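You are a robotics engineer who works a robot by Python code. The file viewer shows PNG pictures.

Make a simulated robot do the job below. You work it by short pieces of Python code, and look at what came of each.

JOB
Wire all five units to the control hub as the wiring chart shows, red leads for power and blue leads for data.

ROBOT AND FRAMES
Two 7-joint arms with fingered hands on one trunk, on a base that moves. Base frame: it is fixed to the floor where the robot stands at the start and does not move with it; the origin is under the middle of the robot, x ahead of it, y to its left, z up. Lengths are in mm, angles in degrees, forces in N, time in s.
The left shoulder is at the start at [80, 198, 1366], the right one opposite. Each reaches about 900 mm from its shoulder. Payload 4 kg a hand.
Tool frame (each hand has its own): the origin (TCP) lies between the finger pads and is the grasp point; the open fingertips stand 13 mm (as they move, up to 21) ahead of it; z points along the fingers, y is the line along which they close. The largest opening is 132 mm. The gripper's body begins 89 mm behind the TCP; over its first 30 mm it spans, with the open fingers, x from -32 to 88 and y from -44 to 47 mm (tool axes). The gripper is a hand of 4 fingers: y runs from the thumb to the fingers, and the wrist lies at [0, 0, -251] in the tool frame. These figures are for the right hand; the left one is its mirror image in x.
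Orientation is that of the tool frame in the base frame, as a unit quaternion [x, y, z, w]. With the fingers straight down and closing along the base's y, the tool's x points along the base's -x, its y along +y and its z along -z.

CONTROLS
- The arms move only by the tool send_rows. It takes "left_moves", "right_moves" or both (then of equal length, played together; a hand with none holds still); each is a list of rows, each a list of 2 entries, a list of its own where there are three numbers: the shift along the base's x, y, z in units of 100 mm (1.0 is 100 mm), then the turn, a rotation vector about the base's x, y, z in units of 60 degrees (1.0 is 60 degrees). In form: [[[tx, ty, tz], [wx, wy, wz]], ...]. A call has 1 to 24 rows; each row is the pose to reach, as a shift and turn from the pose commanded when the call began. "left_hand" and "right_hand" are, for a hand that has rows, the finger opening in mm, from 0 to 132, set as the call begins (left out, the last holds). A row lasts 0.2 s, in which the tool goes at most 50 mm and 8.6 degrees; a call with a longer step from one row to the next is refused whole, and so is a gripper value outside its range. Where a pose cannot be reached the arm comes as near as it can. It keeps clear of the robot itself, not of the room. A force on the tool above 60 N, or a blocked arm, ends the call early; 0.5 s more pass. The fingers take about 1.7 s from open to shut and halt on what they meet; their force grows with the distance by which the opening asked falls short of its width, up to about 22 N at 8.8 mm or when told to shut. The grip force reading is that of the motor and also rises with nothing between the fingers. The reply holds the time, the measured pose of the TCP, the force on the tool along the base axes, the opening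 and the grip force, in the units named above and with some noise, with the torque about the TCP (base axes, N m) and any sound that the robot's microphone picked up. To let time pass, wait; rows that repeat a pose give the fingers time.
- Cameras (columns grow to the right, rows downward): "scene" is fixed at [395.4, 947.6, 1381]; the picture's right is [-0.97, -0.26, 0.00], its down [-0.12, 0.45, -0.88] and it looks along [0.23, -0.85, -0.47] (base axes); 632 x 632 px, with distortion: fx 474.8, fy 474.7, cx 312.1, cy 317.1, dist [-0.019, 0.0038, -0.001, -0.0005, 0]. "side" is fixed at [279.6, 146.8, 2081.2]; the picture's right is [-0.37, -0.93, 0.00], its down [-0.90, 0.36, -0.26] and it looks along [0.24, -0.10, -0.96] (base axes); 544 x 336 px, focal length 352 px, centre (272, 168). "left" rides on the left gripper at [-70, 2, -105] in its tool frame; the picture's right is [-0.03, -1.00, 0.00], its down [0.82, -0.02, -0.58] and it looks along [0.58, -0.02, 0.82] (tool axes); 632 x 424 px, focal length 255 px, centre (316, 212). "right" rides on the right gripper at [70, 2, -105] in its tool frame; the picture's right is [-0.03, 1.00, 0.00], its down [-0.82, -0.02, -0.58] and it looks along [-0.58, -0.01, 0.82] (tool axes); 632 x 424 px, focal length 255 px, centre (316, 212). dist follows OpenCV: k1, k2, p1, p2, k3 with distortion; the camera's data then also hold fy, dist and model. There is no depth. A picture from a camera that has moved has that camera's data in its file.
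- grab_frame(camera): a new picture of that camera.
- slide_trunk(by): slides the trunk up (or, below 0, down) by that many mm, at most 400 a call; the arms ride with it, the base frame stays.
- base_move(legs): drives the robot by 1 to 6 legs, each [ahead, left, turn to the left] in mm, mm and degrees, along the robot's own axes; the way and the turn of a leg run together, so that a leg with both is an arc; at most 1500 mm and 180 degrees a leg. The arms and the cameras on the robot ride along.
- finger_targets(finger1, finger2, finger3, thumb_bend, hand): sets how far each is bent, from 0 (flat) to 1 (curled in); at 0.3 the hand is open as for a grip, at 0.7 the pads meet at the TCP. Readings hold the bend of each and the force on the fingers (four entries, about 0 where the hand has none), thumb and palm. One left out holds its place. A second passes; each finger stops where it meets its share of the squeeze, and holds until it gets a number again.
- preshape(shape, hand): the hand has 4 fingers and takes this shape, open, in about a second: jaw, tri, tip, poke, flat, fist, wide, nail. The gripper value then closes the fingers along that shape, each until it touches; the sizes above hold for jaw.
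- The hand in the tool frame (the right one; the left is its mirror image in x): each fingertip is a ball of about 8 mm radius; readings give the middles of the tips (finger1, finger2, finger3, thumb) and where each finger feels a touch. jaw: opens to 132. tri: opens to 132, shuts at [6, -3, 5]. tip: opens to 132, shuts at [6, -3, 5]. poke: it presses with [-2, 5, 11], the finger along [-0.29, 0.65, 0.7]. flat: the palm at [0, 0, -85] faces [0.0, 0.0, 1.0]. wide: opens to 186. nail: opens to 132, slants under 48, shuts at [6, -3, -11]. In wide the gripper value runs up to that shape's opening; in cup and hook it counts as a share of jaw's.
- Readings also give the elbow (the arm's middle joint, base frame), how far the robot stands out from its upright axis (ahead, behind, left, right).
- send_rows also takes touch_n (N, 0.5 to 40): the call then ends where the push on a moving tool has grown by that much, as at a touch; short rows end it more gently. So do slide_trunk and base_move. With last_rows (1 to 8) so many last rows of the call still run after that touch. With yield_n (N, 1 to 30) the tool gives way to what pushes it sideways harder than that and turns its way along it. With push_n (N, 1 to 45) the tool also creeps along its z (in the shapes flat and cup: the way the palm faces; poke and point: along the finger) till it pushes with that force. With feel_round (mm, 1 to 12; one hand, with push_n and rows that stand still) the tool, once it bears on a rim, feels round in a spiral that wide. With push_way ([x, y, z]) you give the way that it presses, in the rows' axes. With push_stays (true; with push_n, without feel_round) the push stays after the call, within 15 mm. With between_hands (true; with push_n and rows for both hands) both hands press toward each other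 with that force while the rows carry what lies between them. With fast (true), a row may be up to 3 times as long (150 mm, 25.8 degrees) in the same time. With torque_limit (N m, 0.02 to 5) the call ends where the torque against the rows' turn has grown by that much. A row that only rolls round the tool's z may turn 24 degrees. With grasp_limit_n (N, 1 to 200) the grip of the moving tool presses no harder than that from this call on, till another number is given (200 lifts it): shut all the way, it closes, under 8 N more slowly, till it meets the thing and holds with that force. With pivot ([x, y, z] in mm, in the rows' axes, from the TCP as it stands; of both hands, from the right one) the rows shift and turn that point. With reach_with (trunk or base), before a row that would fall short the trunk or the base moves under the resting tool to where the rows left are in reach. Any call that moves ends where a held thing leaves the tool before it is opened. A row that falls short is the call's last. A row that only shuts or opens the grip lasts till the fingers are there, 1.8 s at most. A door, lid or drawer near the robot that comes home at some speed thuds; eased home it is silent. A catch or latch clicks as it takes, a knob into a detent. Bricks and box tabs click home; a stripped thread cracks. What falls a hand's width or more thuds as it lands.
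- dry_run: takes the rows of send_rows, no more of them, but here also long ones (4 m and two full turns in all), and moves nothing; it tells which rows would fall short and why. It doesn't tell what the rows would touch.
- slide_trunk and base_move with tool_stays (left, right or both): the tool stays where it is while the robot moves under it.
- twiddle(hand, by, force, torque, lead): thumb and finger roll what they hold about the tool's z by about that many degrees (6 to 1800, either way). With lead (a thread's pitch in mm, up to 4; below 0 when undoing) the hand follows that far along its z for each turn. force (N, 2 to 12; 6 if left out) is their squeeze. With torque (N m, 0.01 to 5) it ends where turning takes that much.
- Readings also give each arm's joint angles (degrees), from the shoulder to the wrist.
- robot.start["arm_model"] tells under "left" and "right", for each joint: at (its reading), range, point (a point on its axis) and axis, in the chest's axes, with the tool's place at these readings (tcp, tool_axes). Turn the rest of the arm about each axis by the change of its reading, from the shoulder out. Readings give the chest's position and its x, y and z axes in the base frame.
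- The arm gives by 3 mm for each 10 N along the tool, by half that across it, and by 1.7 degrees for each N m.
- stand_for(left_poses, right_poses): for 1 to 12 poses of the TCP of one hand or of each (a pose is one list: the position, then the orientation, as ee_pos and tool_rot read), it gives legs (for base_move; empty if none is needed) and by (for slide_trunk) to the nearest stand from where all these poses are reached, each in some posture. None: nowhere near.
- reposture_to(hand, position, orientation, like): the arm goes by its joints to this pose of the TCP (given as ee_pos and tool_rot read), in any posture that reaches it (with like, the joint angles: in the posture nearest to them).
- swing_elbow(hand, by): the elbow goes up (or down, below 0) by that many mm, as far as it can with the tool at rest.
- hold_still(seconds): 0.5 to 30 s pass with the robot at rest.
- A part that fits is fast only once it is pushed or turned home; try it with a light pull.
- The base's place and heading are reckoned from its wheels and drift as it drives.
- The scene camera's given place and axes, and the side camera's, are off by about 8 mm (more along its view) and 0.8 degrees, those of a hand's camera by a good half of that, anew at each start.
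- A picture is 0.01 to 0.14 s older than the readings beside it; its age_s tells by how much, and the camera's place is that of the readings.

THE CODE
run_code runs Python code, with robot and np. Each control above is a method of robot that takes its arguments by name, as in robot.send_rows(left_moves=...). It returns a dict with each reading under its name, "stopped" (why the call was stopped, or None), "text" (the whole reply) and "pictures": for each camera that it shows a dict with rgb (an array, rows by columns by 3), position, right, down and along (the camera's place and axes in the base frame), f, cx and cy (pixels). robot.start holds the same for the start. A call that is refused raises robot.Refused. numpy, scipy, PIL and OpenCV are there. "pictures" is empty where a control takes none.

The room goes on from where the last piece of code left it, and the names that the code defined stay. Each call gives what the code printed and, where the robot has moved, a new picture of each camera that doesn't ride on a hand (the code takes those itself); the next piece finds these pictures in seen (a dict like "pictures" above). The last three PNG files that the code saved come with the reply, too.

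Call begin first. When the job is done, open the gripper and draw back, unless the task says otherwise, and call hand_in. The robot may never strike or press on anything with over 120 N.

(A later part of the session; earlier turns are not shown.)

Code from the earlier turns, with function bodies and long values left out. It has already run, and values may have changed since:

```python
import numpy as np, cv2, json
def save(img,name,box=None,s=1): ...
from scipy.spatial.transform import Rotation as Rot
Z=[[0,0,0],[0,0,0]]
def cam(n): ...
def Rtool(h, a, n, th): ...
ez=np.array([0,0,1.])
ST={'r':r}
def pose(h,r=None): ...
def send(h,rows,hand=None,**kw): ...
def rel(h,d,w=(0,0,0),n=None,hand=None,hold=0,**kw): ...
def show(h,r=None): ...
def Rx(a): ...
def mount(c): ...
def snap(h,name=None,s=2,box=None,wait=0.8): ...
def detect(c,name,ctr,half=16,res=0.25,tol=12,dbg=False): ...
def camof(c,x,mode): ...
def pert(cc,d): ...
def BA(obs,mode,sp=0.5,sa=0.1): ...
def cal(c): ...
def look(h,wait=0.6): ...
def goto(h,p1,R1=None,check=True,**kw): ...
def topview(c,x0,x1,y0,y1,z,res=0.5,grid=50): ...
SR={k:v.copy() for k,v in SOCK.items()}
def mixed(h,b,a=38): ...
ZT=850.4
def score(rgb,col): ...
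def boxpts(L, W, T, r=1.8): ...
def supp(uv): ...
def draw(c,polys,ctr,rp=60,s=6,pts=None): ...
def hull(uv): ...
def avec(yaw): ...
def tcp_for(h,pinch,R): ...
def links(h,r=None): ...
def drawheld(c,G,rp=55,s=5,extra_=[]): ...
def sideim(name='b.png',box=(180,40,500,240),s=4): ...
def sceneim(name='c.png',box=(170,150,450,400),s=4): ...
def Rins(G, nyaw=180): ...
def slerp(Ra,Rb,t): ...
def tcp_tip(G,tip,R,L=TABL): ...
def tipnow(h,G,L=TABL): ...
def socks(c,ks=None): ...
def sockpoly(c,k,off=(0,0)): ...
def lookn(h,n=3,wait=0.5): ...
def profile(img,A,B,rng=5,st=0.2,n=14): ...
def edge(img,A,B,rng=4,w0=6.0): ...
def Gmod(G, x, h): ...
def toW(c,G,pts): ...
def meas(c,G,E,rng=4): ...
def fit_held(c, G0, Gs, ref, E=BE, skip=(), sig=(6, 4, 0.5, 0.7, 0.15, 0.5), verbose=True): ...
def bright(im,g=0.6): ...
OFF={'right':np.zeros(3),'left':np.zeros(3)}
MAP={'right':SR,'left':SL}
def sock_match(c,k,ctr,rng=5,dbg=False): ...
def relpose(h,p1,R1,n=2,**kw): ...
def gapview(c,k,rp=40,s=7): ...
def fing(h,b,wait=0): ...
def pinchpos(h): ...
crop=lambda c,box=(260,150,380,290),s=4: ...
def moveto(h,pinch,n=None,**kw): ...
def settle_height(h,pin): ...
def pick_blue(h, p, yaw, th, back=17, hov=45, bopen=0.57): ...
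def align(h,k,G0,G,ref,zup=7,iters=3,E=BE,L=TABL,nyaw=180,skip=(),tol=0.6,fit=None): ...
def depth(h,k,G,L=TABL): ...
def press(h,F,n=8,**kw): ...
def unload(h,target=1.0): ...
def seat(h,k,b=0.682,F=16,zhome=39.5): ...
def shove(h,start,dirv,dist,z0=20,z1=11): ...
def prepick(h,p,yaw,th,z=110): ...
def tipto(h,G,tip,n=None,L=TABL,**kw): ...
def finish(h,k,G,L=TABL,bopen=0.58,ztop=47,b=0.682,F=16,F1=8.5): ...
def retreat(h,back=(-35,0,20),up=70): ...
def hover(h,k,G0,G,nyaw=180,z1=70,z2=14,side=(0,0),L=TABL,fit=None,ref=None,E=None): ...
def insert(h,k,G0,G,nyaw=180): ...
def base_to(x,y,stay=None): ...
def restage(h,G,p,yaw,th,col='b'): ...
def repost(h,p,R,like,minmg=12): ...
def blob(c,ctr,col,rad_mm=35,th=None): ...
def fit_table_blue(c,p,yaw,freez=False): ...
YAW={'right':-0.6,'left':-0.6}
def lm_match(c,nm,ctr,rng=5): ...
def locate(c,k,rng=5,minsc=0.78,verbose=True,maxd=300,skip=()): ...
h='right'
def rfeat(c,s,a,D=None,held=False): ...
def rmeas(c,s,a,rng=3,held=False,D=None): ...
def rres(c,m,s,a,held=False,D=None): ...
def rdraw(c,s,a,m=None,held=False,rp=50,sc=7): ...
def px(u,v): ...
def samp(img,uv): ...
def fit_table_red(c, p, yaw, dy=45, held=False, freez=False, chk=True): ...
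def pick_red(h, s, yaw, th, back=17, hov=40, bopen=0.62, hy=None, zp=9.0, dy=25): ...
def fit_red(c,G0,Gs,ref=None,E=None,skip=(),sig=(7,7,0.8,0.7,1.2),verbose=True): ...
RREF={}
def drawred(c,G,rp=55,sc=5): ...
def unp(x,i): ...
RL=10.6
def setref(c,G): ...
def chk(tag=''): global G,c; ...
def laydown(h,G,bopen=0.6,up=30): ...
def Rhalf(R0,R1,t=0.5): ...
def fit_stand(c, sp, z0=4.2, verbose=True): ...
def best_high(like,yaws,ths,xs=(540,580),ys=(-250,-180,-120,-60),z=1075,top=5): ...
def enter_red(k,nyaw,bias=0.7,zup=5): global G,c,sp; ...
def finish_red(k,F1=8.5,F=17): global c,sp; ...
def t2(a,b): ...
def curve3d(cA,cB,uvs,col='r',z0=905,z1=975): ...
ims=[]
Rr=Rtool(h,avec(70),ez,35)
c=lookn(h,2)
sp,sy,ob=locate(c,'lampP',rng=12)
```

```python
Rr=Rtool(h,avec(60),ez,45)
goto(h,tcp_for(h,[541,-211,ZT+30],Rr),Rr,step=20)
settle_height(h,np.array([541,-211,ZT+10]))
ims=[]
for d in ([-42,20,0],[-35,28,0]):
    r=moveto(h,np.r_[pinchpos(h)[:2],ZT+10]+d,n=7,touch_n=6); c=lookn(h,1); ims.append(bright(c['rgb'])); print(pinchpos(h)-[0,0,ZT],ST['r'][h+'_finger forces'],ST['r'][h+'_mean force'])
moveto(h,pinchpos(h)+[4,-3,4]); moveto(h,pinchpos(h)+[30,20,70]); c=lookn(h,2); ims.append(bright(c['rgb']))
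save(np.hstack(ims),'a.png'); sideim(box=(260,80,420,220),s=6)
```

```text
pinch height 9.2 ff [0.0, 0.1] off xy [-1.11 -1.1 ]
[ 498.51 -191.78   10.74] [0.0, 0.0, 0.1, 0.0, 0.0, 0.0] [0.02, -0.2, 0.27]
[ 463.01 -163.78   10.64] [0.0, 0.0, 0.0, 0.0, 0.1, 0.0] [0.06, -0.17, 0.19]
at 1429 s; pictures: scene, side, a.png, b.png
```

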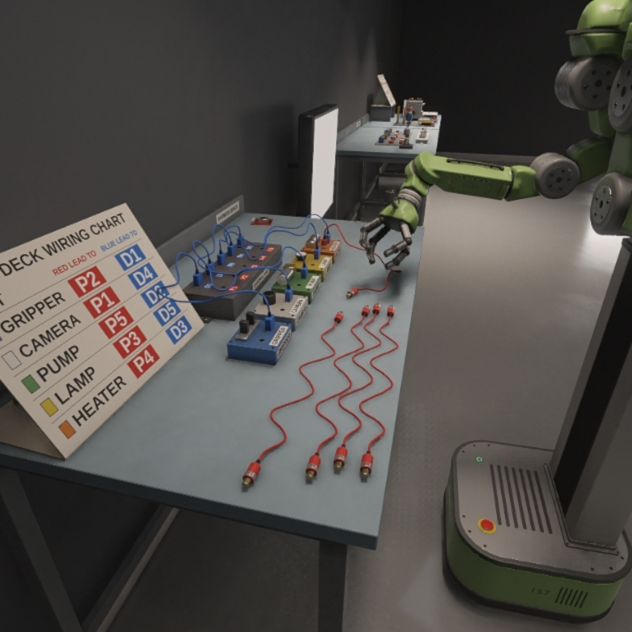

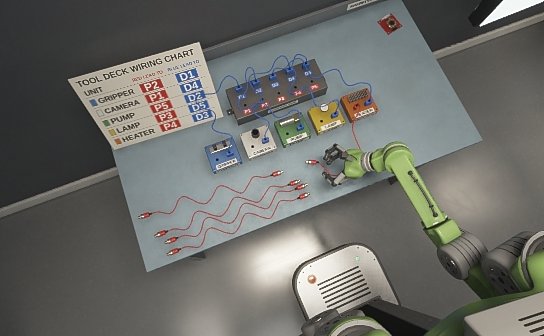

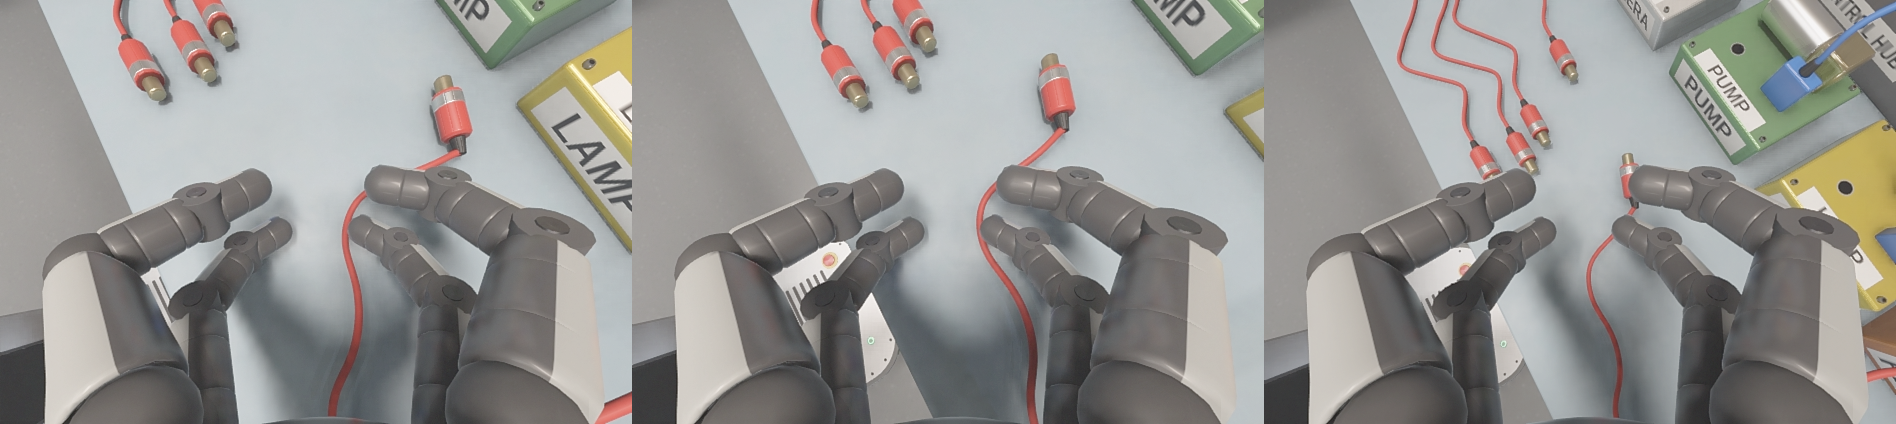

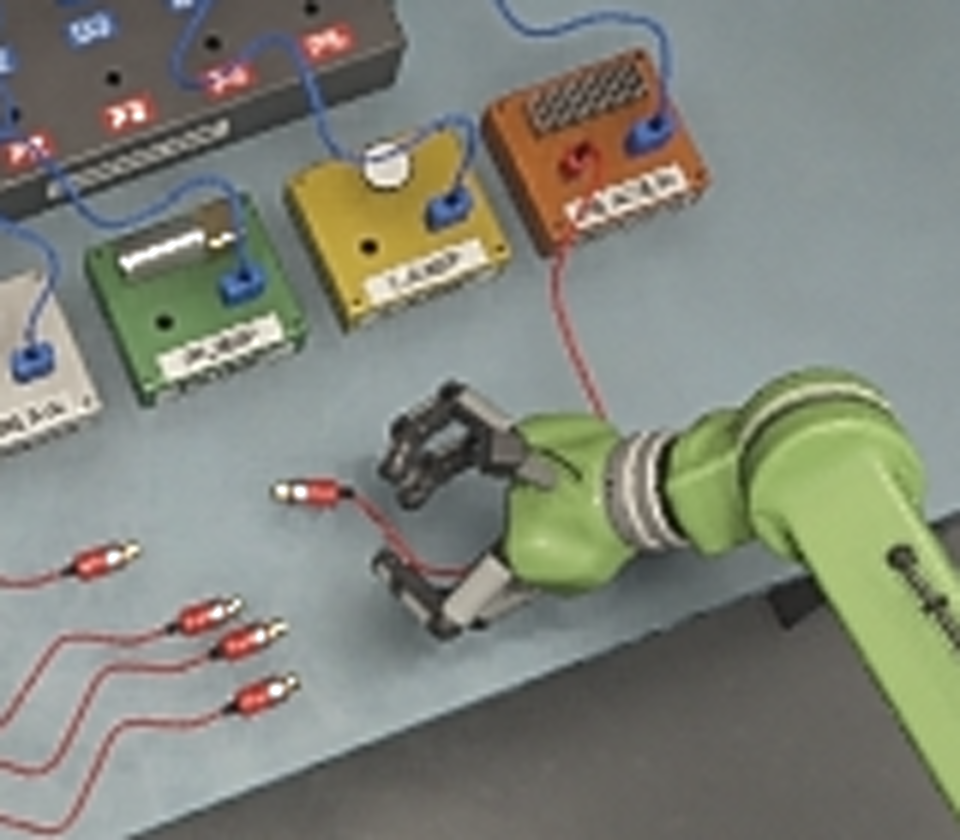

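```python
base_to(45,-60,stay='right')
Rr=Rtool(h,avec(68),ez,55); goto(h,tcp_for(h,[556,-135,ZT+75],Rr),Rr); c=lookn(h,2); save(bright(c['rgb']),'a.png',s=2)
s,yw,im=fit_table_red(c,(558,-128),68,dy=20,held=True)
G0,c0,im=pick_red(h,s,yw,66,back=18,zp=8.8,dy=15,hov=28)
RREF.clear(); G=fit_red(c0,G0,G0)
save(bright(im),'b.png'); show(h)
```

```text
base [38.4, -77.0, 0.2] None ['stops so far: 1', 'cut short: leg 1']
red [ 562.4  -113.21  858.4 ] yaw 65.7 med 0.09 bad 2
red [ 563.18 -111.69  858.4 ] yaw 65.8 med 0.15 bad 0
red [ 563.32 -113.08  858.4 ] yaw 65.6 med 0.2 bad 2
pinch height 8.7 ff [0.0, 0.0] off xy [-1.84  0.31]
red [ 561.62 -112.13  858.39] yaw 66.0 med 0.17 bad 1
grip [6.8, 6.8] [[-18.8, 14.4, 4.0], [-18.0, -13.7, 5.4]] [0.26, -0.03, 0.12]
red [ 561.41 -112.99  858.4 ] yaw 66.0 med 0.15 bad 2
pinch in plug frame [-18.22  -0.19   0.49]
held: pitch,yaw,ax,lat,nrm [-1.37 -0.03  0.19  0.02 -0.27] res [ 0.2 -0.1 -2.  -0.2  0.2  0.2  0.  -1.   0.   0.   0.  -0.1 -0.2 -0.4]
right [555.2, -126.6, 877.6] F [-0.2, -0.1, -0.6] open 38.8 ff [0.0, 6.8, 6.8, 0.1, 0.1, 0.0] q [10.9, -28.1, 69.4, 35.9, 93.5, -86.3, 18.5] elb [178.4, -283.6, 1079.5] ['stops so far: 1']
at 1441 s; pictures: scene, side, a.png, b.png
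```

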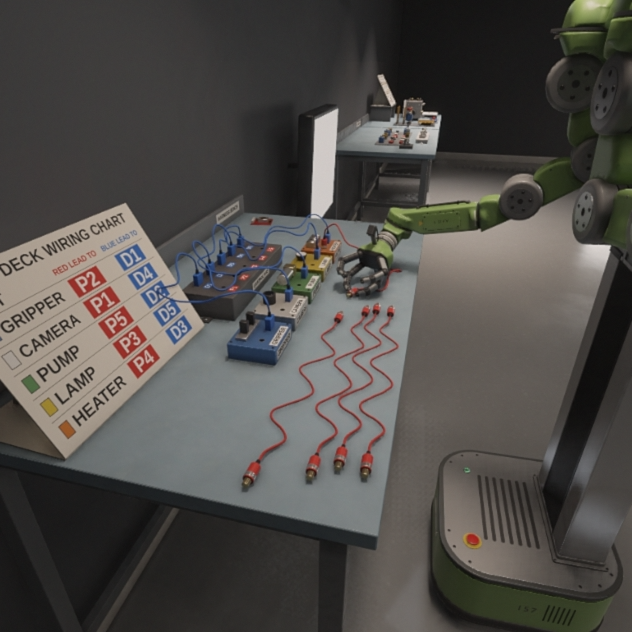

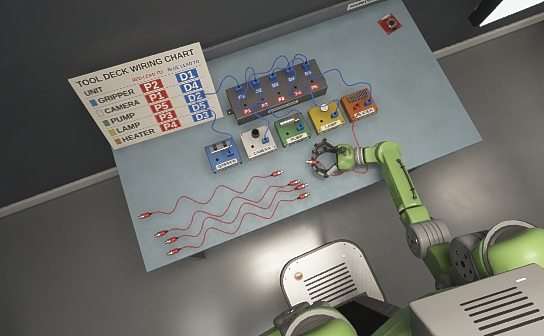

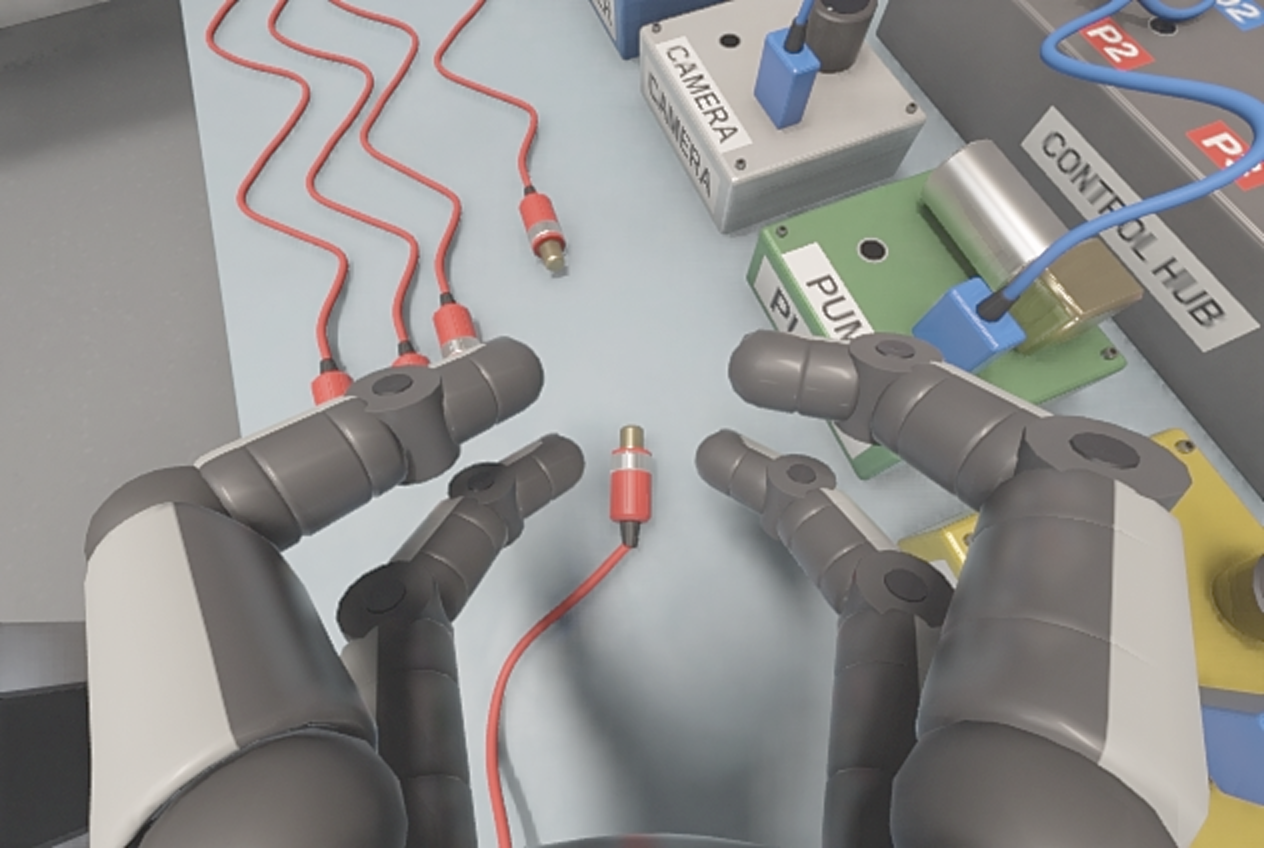

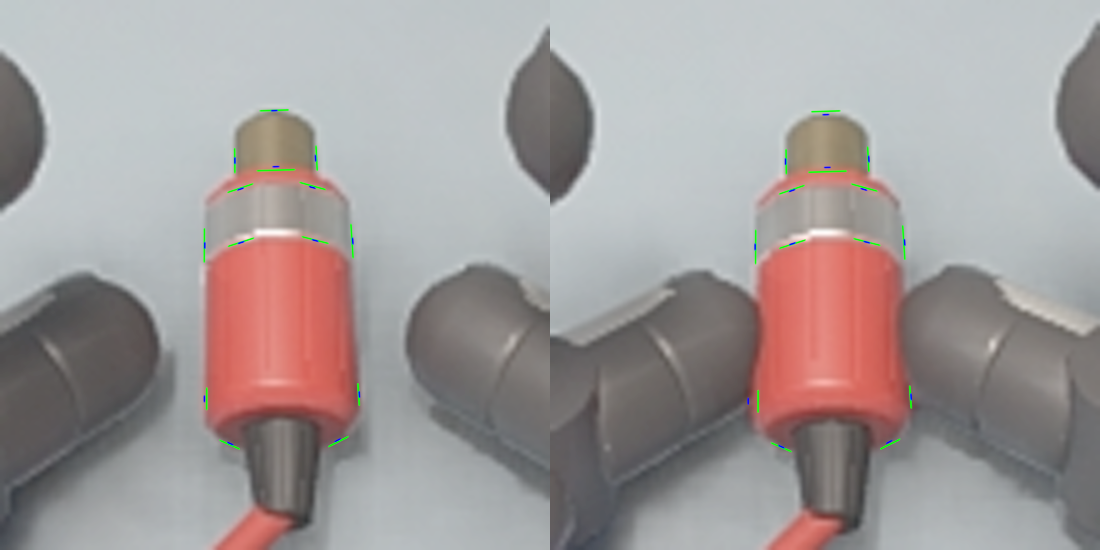

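```python
ims=[]
moveto(h,pinchpos(h)+[0,0,25]); Ri=Rins(G,170); Rm=Rhalf(pose(h)[1],Ri)
goto(h,tcp_for(h,[555,-130,ZT+80],Rm),Rm,step=20); ims.append(chk())
goto(h,tcp_tip(G,[570,-150,1010],Ri,RL),Ri,step=20); ims.append(chk()); show(h)
base_to(180,-77); ims.append(chk())
save(np.hstack(ims),'b.png'); save(bright(c['rgb']),'a.png',s=2); sceneim(box=(215,130,385,300),s=6)
```

```text
held: pitch,yaw,ax,lat,nrm [-1.07 -0.81  0.52  0.56 -0.85] res [-0.5  0.1 -0.1  0.2 -2.   0.9  0.  -1.1  0.2 -0.1  0.  -0.1 -0.1 -0.2]
     [ 555. -130.  930.] [[-17.8, 12.8, 3.5], [-18.0, -13.7, 5.4]] [6.8, 6.8] [0.1, -0.21, -0.11]
held: pitch,yaw,ax,lat,nrm [ 2.49 -1.64 -0.95  0.12  1.56] res [-0.2 -0.5 -0.   0.6  0.7 -0.   1.2 -0.1  0.1 -0.4  0.1 -0.2  0.1  0.3]
     [ 567. -149. 1039.] [[-17.8, 12.8, 3.5], [-18.0, -13.7, 5.4]] [6.8, 6.8] [0.22, -0.08, -0.2]
right [548.5, -146.3, 1036.4] F [-0.2, -0.3, -0.7] open 38.8 ff [0.1, 6.8, 6.8, 0.0, 0.0, 0.1] q [-22.6, -27.4, 87.6, 62.9, 34.5, -129.4, -15.7] elb [197.4, -239.2, 1130.3] ['stops so far: 1']
base [174.1, -76.9, 0.2] None ['stops so far: 1']
held: pitch,yaw,ax,lat,nrm [ 1.2  -1.16 -0.19  0.18  0.51] res [-0.2 -0.4 -0.1  1.5  0.   0.2  0.2 -0.1  0.5 -0.5  0.2 -0.4  0.1  0.1]
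     [ 708. -150. 1037.] [[-17.8, 12.8, 3.5], [-18.0, -13.7, 5.4]] [6.9, 6.9] [0.45, -0.01, -0.22]
at 1452 s; pictures: scene, side, b.png, a.png, c.png
```

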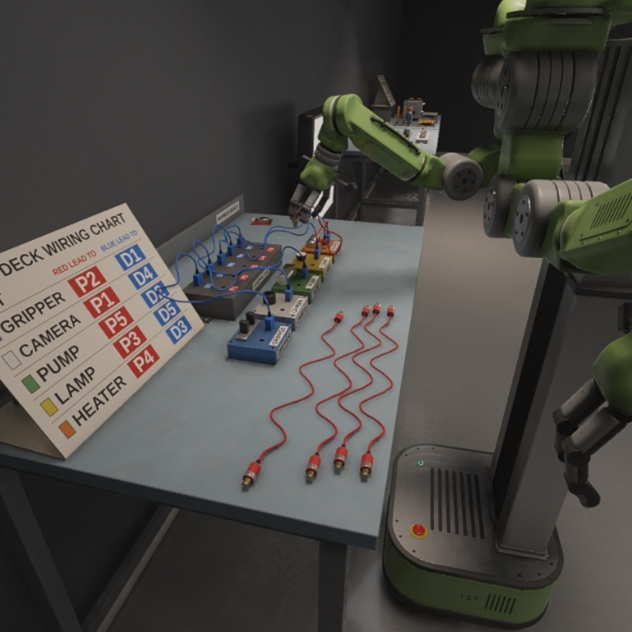

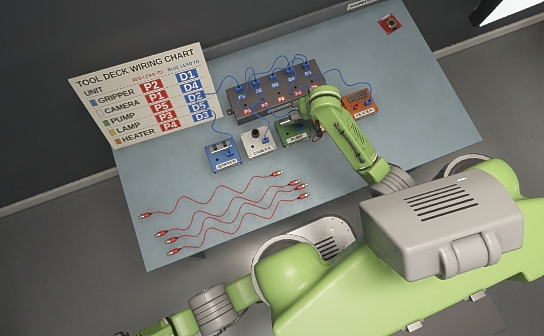

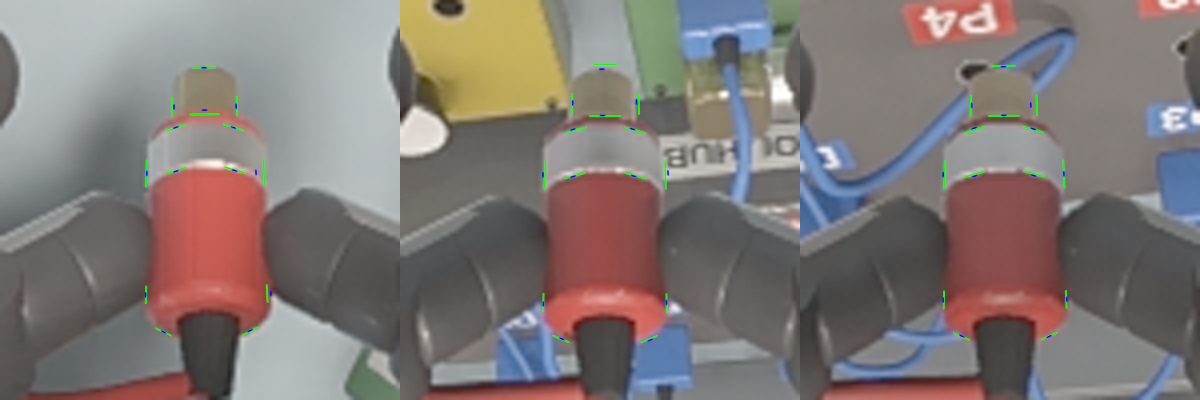

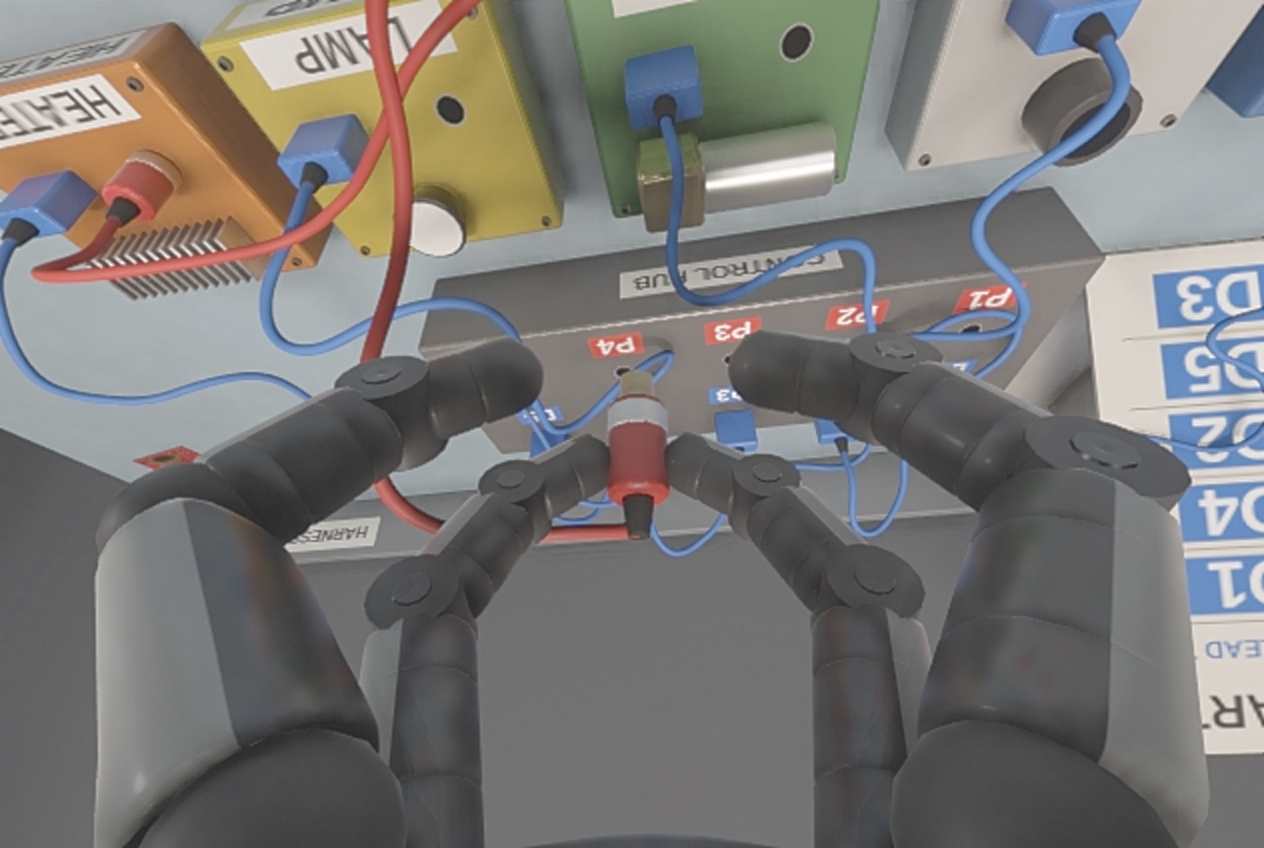

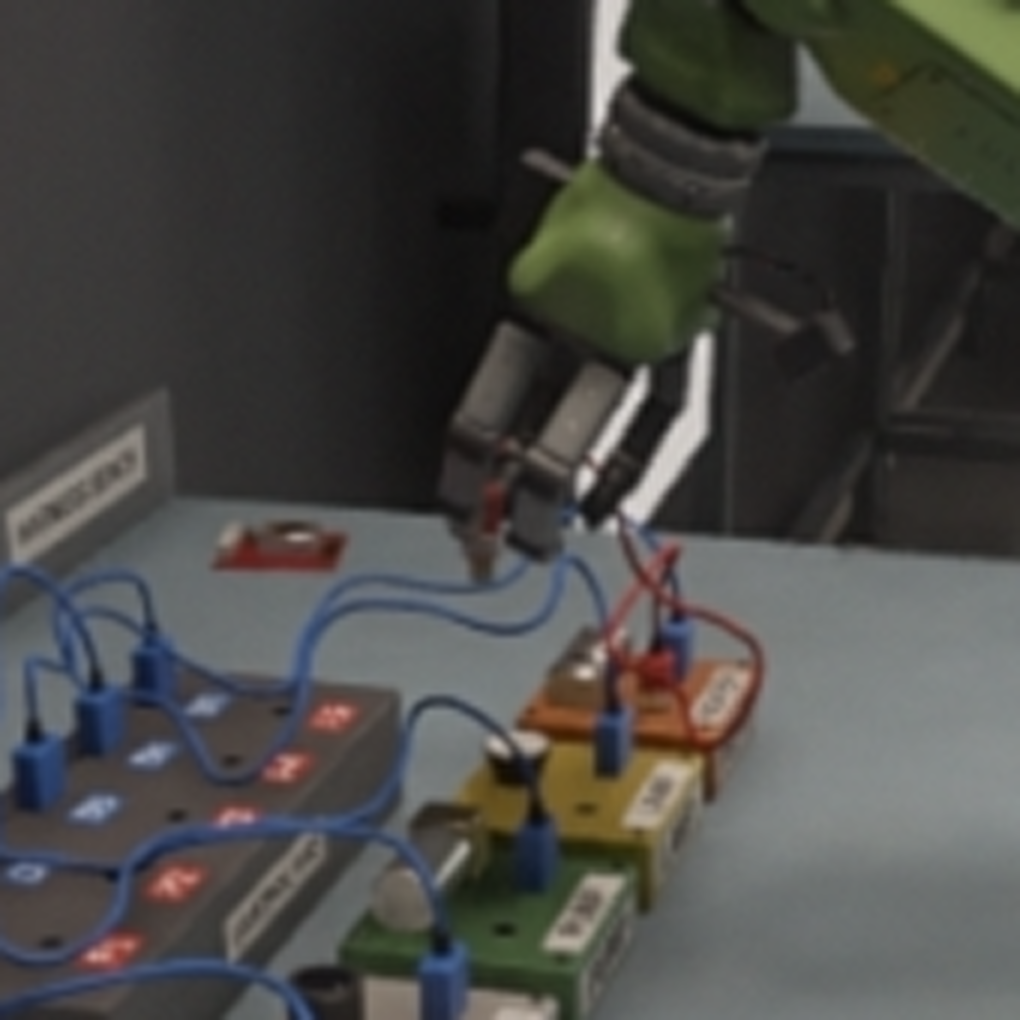

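```python
k='P4'
goto(h,tcp_tip(G,SR[k]+OFF[h]+[-20,5,100],Ri,RL),Ri,step=12,touch_n=2.5); im=chk()
sp,sy,ob=locate(c,k,rng=12); OFF[h]=sp-SR[k]; YAW[h]=sy
save(bright(c['rgb']),'b.png',s=2)
goto(h,tcp_tip(G,sp+[4,-8,30],Ri,RL),Ri,step=10,touch_n=2.5); im=chk()
save(bright(c['rgb']),'a.png',s=2); sceneim(box=(200,150,360,310),s=6)
```

```text
held: pitch,yaw,ax,lat,nrm [ 2.59 -0.74 -0.21  0.26  0.41] res [-0.1 -0.  -0.1  0.4  0.3 -0.1  0.1 -0.1  0.3 -0.3  0.1 -0.1  0.1  0.1]
     [ 812. -169. 1039.] [[-17.8, 12.8, 3.5], [-18.0, -13.7, 5.4]] [6.8, 6.9] [0.18, 0.08, -0.36]
sock P4 off [ -4.01 -18.93  -0.84  -1.56] P1:0.92 P3:0.96 P4:0.93 P5:0.95 LD1:0.94 LP2:0.94 LD2:0.88 LP3:0.97 LD3:0.95 LP4:0.93 res 0.7
held: pitch,yaw,ax,lat,nrm [-0.65 -0.98  0.08  0.27  0.29] res [-0.1 -0.3  0.   1.   0.4 -0.1  0.2 -0.1  0.7 -0.3  0.1 -0.5  0.2  0. ]
     [ 834. -187.  967.] [[-17.8, 12.8, 3.5], [-18.0, -13.7, 5.4]] [6.9, 6.9] [0.33, 0.39, -0.13]
at 1461 s; pictures: scene, side, b.png, a.png, c.png
```

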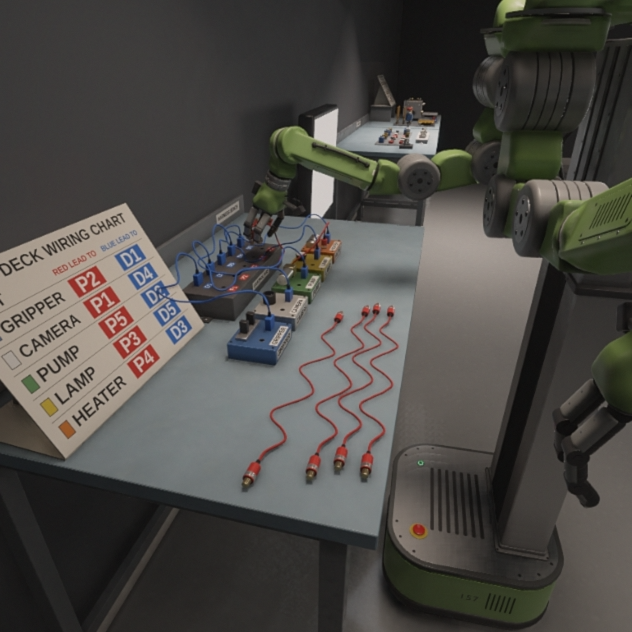

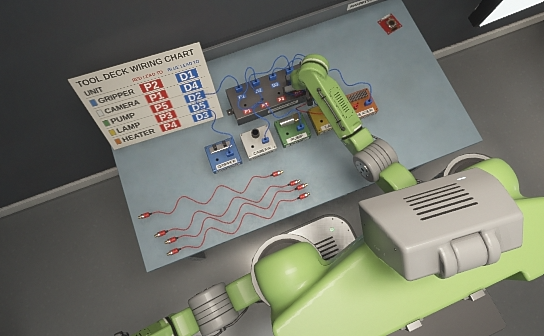

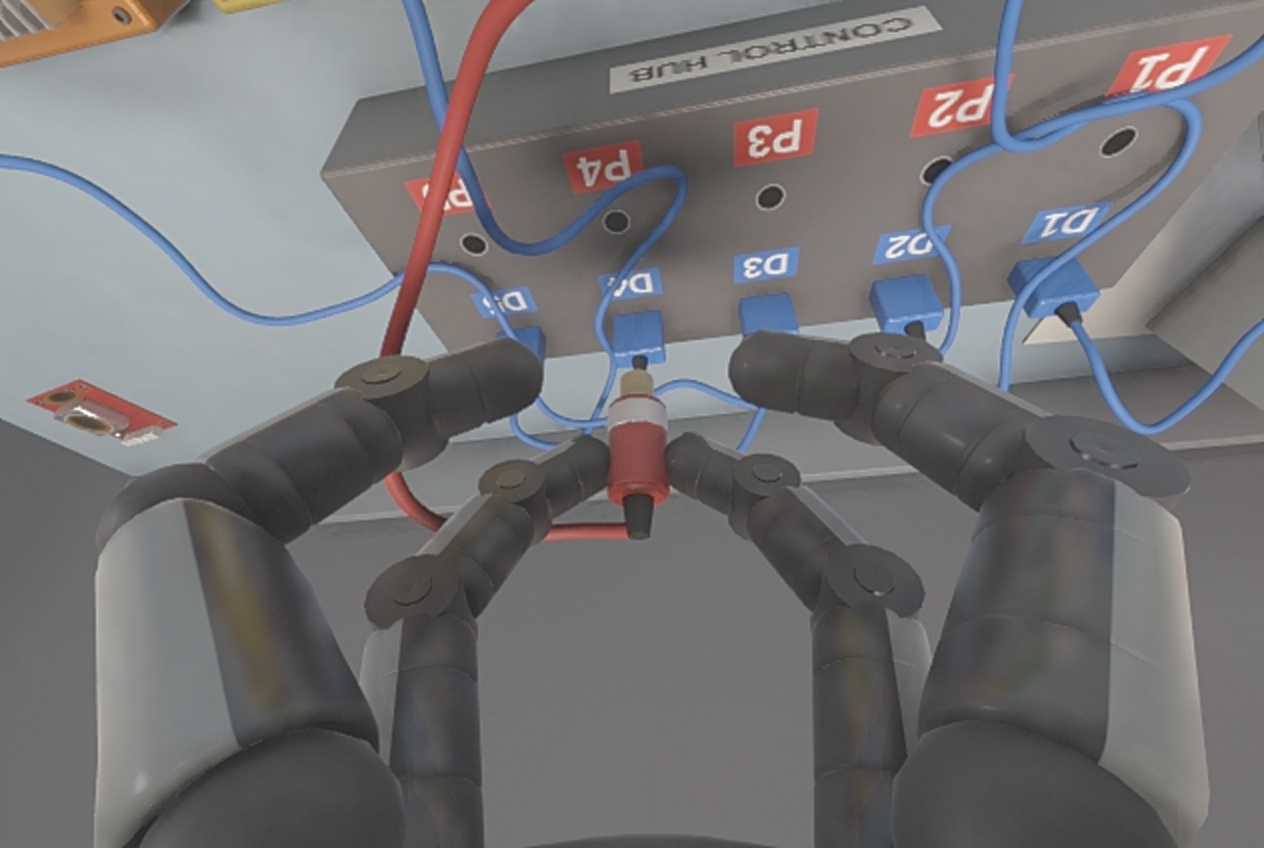

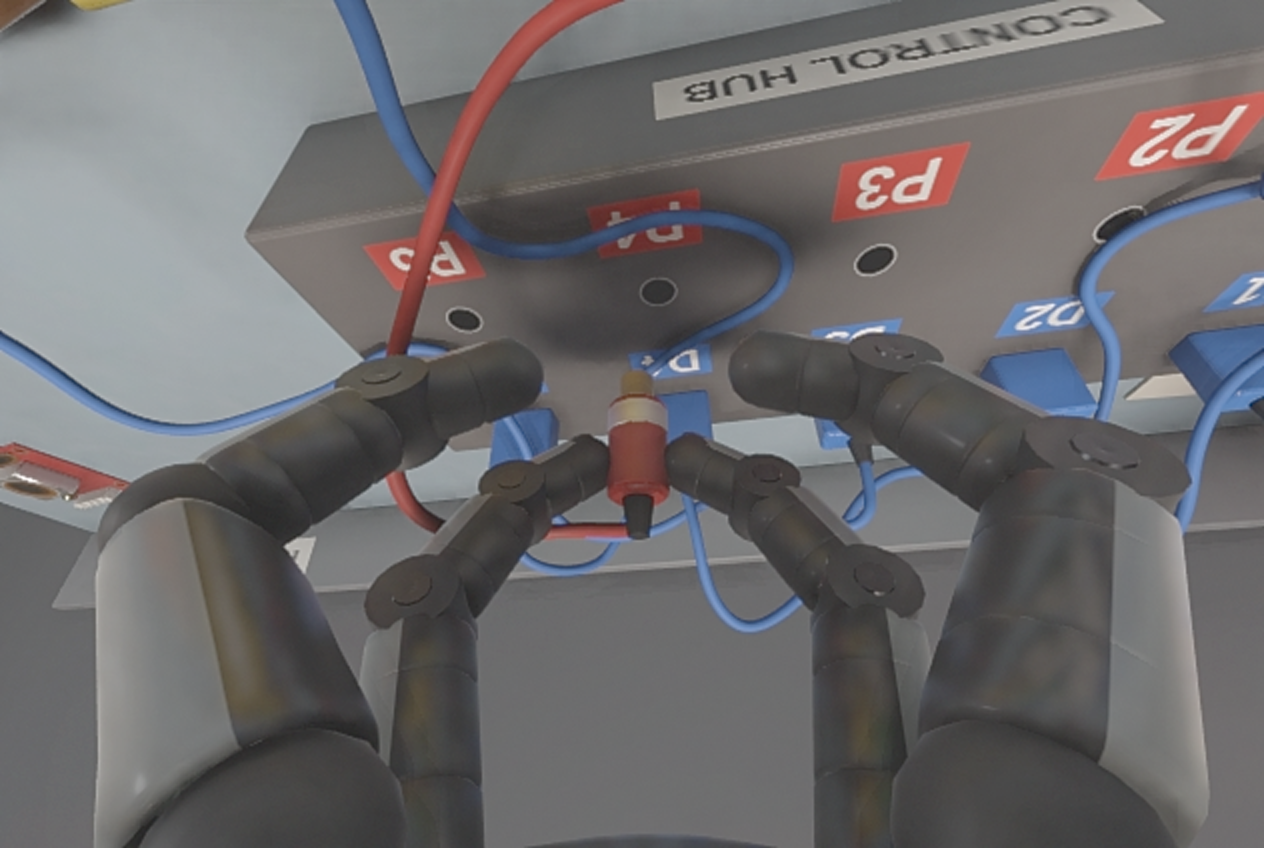

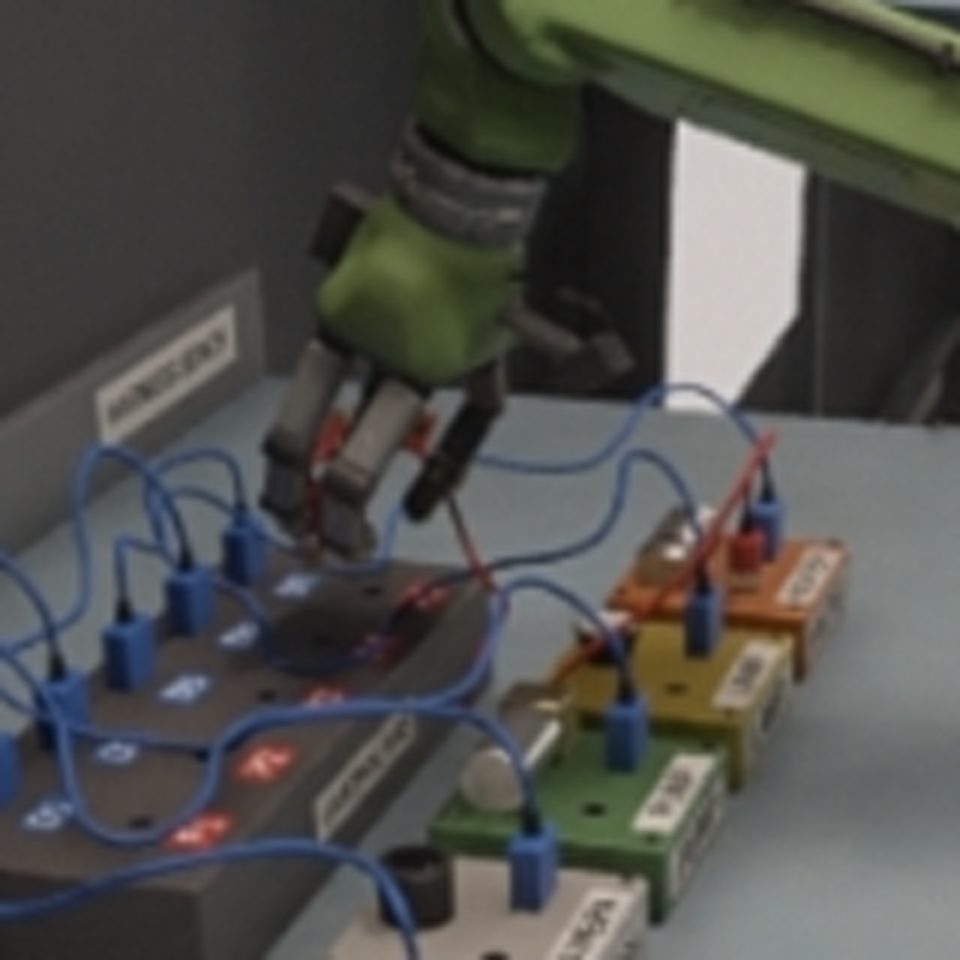

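```python
e=enter_red(k,170)
if e[2]<-2.9: ok=finish_red(k)
c=lookn(h,1); save(bright(c['rgb']),'c.png',s=2)
```

```text
held: pitch,yaw,ax,lat,nrm [-0.75 -0.95  0.02  0.29  0.39] res [-0.1 -0.2 -0.1  0.9  0.5 -0.   0.2 -0.1  0.7 -0.3  0.2 -0.5  0.2  0.1]
  err [ 5.6 -8.8 29.4] angle 1.3 ['P3', 'P4', 'P5', 'LD2', 'LP3']
held: pitch,yaw,ax,lat,nrm [ 1.29 -0.64 -0.03  0.2   0.17] res [ 0.3  1.3 -0.  -0.1  0.  -0.1  0.3 -0.2  0.3 -0.2  0.4 -0.2  0.2  0.7]
  err [-0.4 -0.1  6.1] angle 2.9 ['LP3']
held: pitch,yaw,ax,lat,nrm [ 1.12 -0.49 -0.32  0.23  0.42] res [ 0.1  1.7 -0.1  0.   0.1 -0.   0.1  1.4  0.1 -0.4  0.3 -0.1  0.4  0.5]
  err [-1.   1.7  5. ] angle 0.6 []
held: pitch,yaw,ax,lat,nrm [ 1.23 -0.57 -0.38  0.21  0.68] res [ 0.2  1.6 -0.1 -0.2 -0.1  0.   0.2 -0.3  0.3 -0.3  0.2 -0.2  0.3  0.6]
  err [ 0.8 -0.7  4.5] angle 0.4 ['LD2', 'LP3']
  press 4 None ['stops so far: 1']
  tip-sock [ 0.63 -1.17 -0.25] F [-0.34, 0.13, 3.57] ff [0.0, 7.5, 7.7, 0.0, 0.0, 0.0] n 1
at 1469 s; pictures: scene, side, b.png, c.png
```

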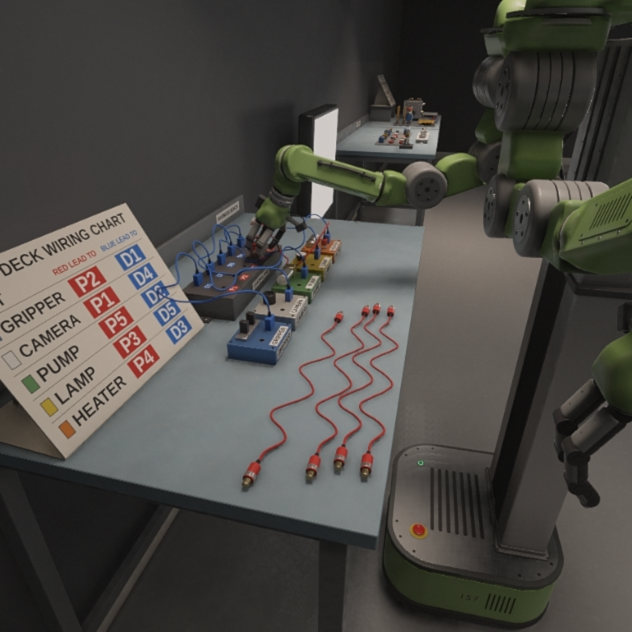

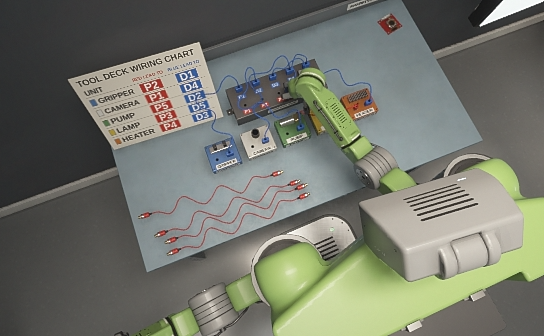

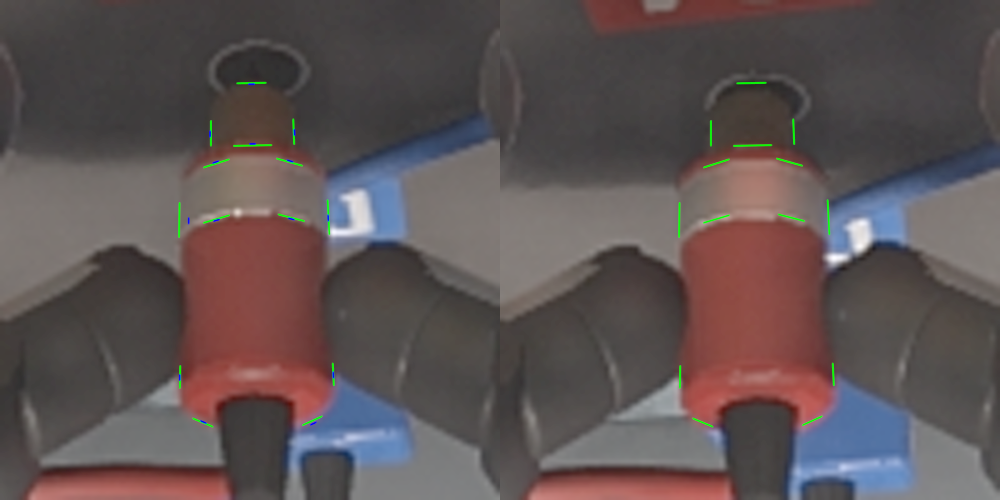

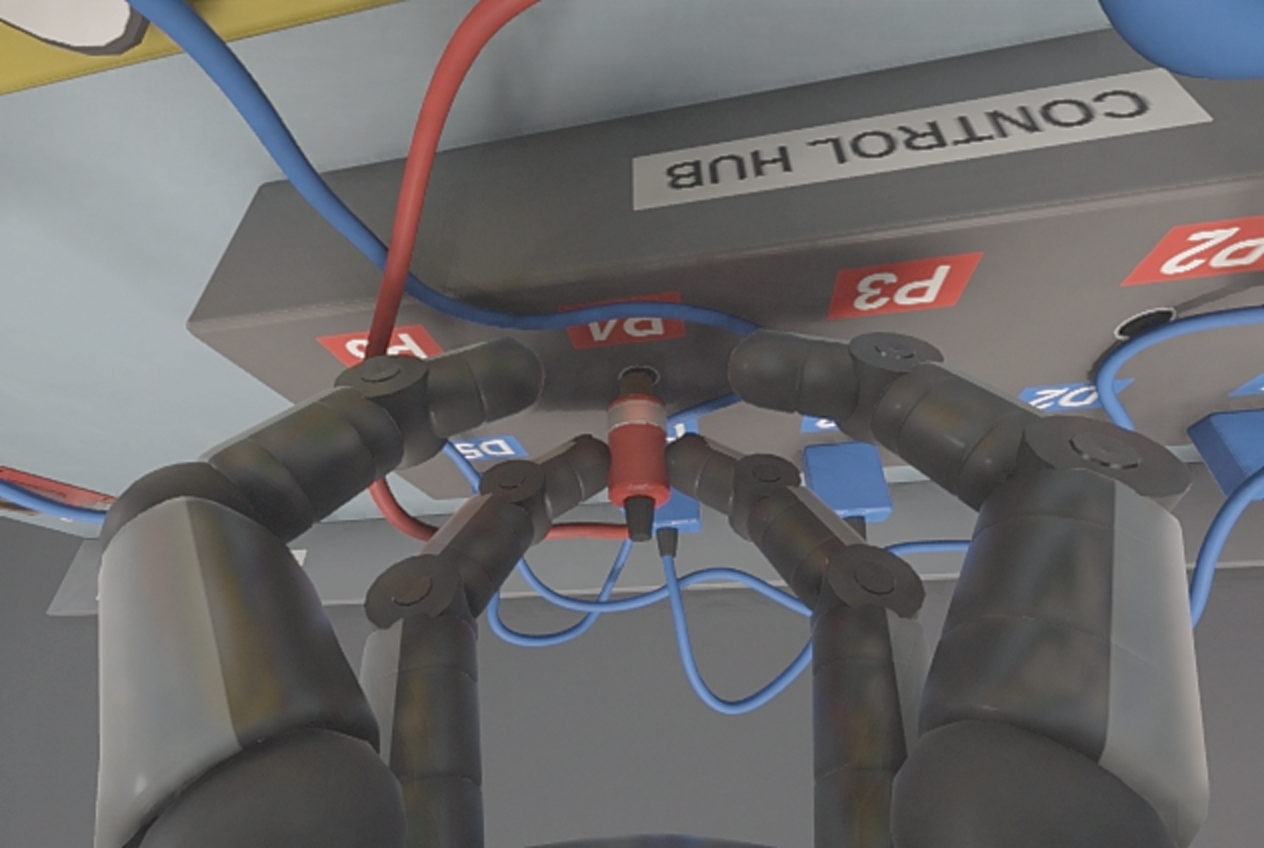

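```python
def nudge(k,d,F=2.5):
    global c
    d=np.r_[d[:2],0]; rows=[[d*t/100,[0,0,0]] for t in(0,0.33,0.66,1,1,1)]
    r=send(h,rows,push_n=F,push_way=[0,0,-1]); press(h,4,n=5); e,c,_=depth(h,k,G,RL); save(drawred(c,G,50,6),'b.png'); return e
e=nudge(k,np.array([-1.3,1.3]))
```

```text
press 4 None ['stops so far: 1']
  tip-sock [-1.66  0.21 -0.6 ] F [-0.15, -0.31, 3.29] ff [0.0, 7.5, 8.1, 0.1, 0.1, 0.1] n 1
at 1472 s; pictures: scene, side, b.png
```

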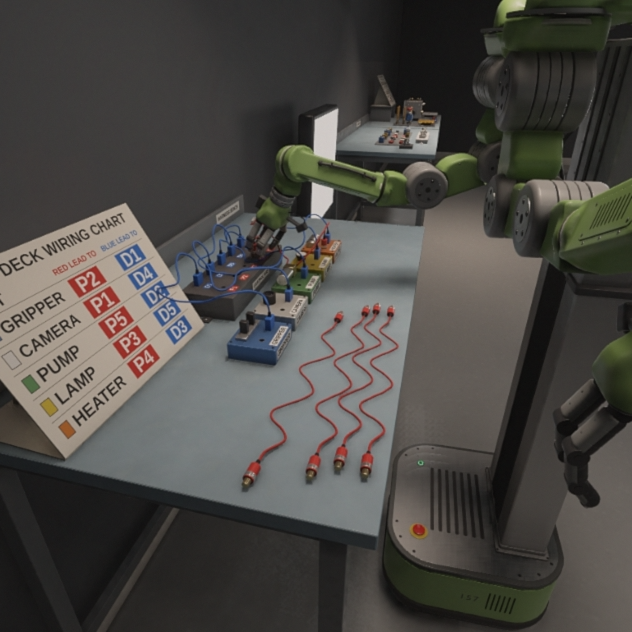

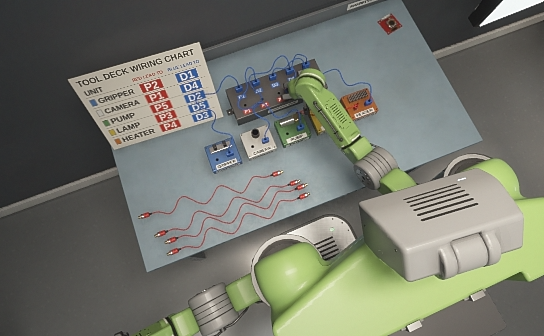

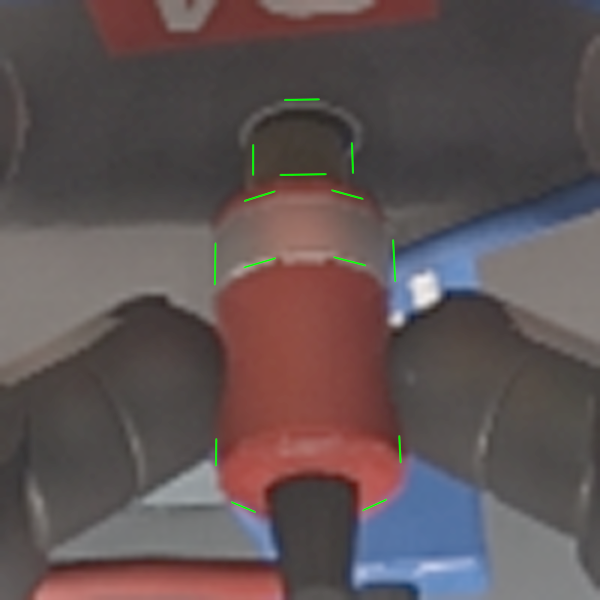

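```python
def enter_red(k,nyaw,bias=0.7,zup=10,tol=0.55,n=7):
    global G,c,sp
    for it in range(n):
        c=lookn(h,2); G=fit_red(c,G0,G,verbose=it==0); sp_,sy,ob=locate(c,k,minsc=0.7,verbose=False); nm=[o[0] for o in ob]
        if len(ob): sp=sp_; OFF[h]=sp-MAP[h][k]
        tg=sp+bias*avec(nyaw); e=tipnow(h,G,RL)-tg; R1=Rins(G,nyaw); da=np.degrees(Rot.from_matrix(R1@pose(h)[1].T).magnitude())
        print('  err',e.round(1),'angle',round(da,1),nm)
        if it==n-1 or (np.linalg.norm(e[:2])<tol and da<3 and e[2]<zup+3 and k in nm): break
        if da<2.2 or it>2: R1=pose(h)[1]
        t2=tg+[0,0,zup]
        if np.linalg.norm(e[:2])<3: t2[:2]+=0.2*e[:2]
        relpose(h,tcp_tip(G,t2,R1,RL),R1)
    im1=drawred(c,G,50,5); press(h,4,n=15); e,c,sp_=depth(h,k,G,RL); save(np.hstack([im1,drawred(c,G,50,5)]),'b.png'); return e
unload(h); rel(h,[0,0,9])
e=enter_red(k,170)
```

```text
held: pitch,yaw,ax,lat,nrm [ 5.82  0.31 -0.33  0.25  0.56] res [-0.8  0.4 -0.1  0.3 -0.   0.2 -0.1  0.  -0.1  0.1 -0.1 -0.1  0.  -0.1]
  err [-2.6 -0.1  8.4] angle 4.6 ['P2', 'P3', 'P4', 'LD2', 'LP3']
  err [ 1.4  0.1 10.6] angle 5.2 ['P2', 'P3', 'P4', 'LP3']
  err [-2.3  0.4  8.9] angle 5.6 ['P2', 'P3', 'P4', 'LD2', 'LP3']
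  err [ 2.3  0.3 10.5] angle 5.3 ['P2', 'P3', 'P4', 'LP3']
  err [ 0.5 -0.1 10.1] angle 5.1 ['P2', 'P3', 'P4', 'LP3']
  err [ 0.6 -0.2  9.9] angle 5.1 ['P2', 'P3', 'P4', 'LP3']
  err [-0.1  0.2  9.7] angle 5.1 ['P2', 'P3', 'P4', 'LP3']
  press 4 None ['stops so far: 1']
  tip-sock [-0.96  0.25 -3.01] F [-0.4, -0.66, 3.5] ff [0.0, 7.3, 7.6, 0.1, 0.0, 0.0] n 2
at 1487 s; pictures: scene, side, b.png
```

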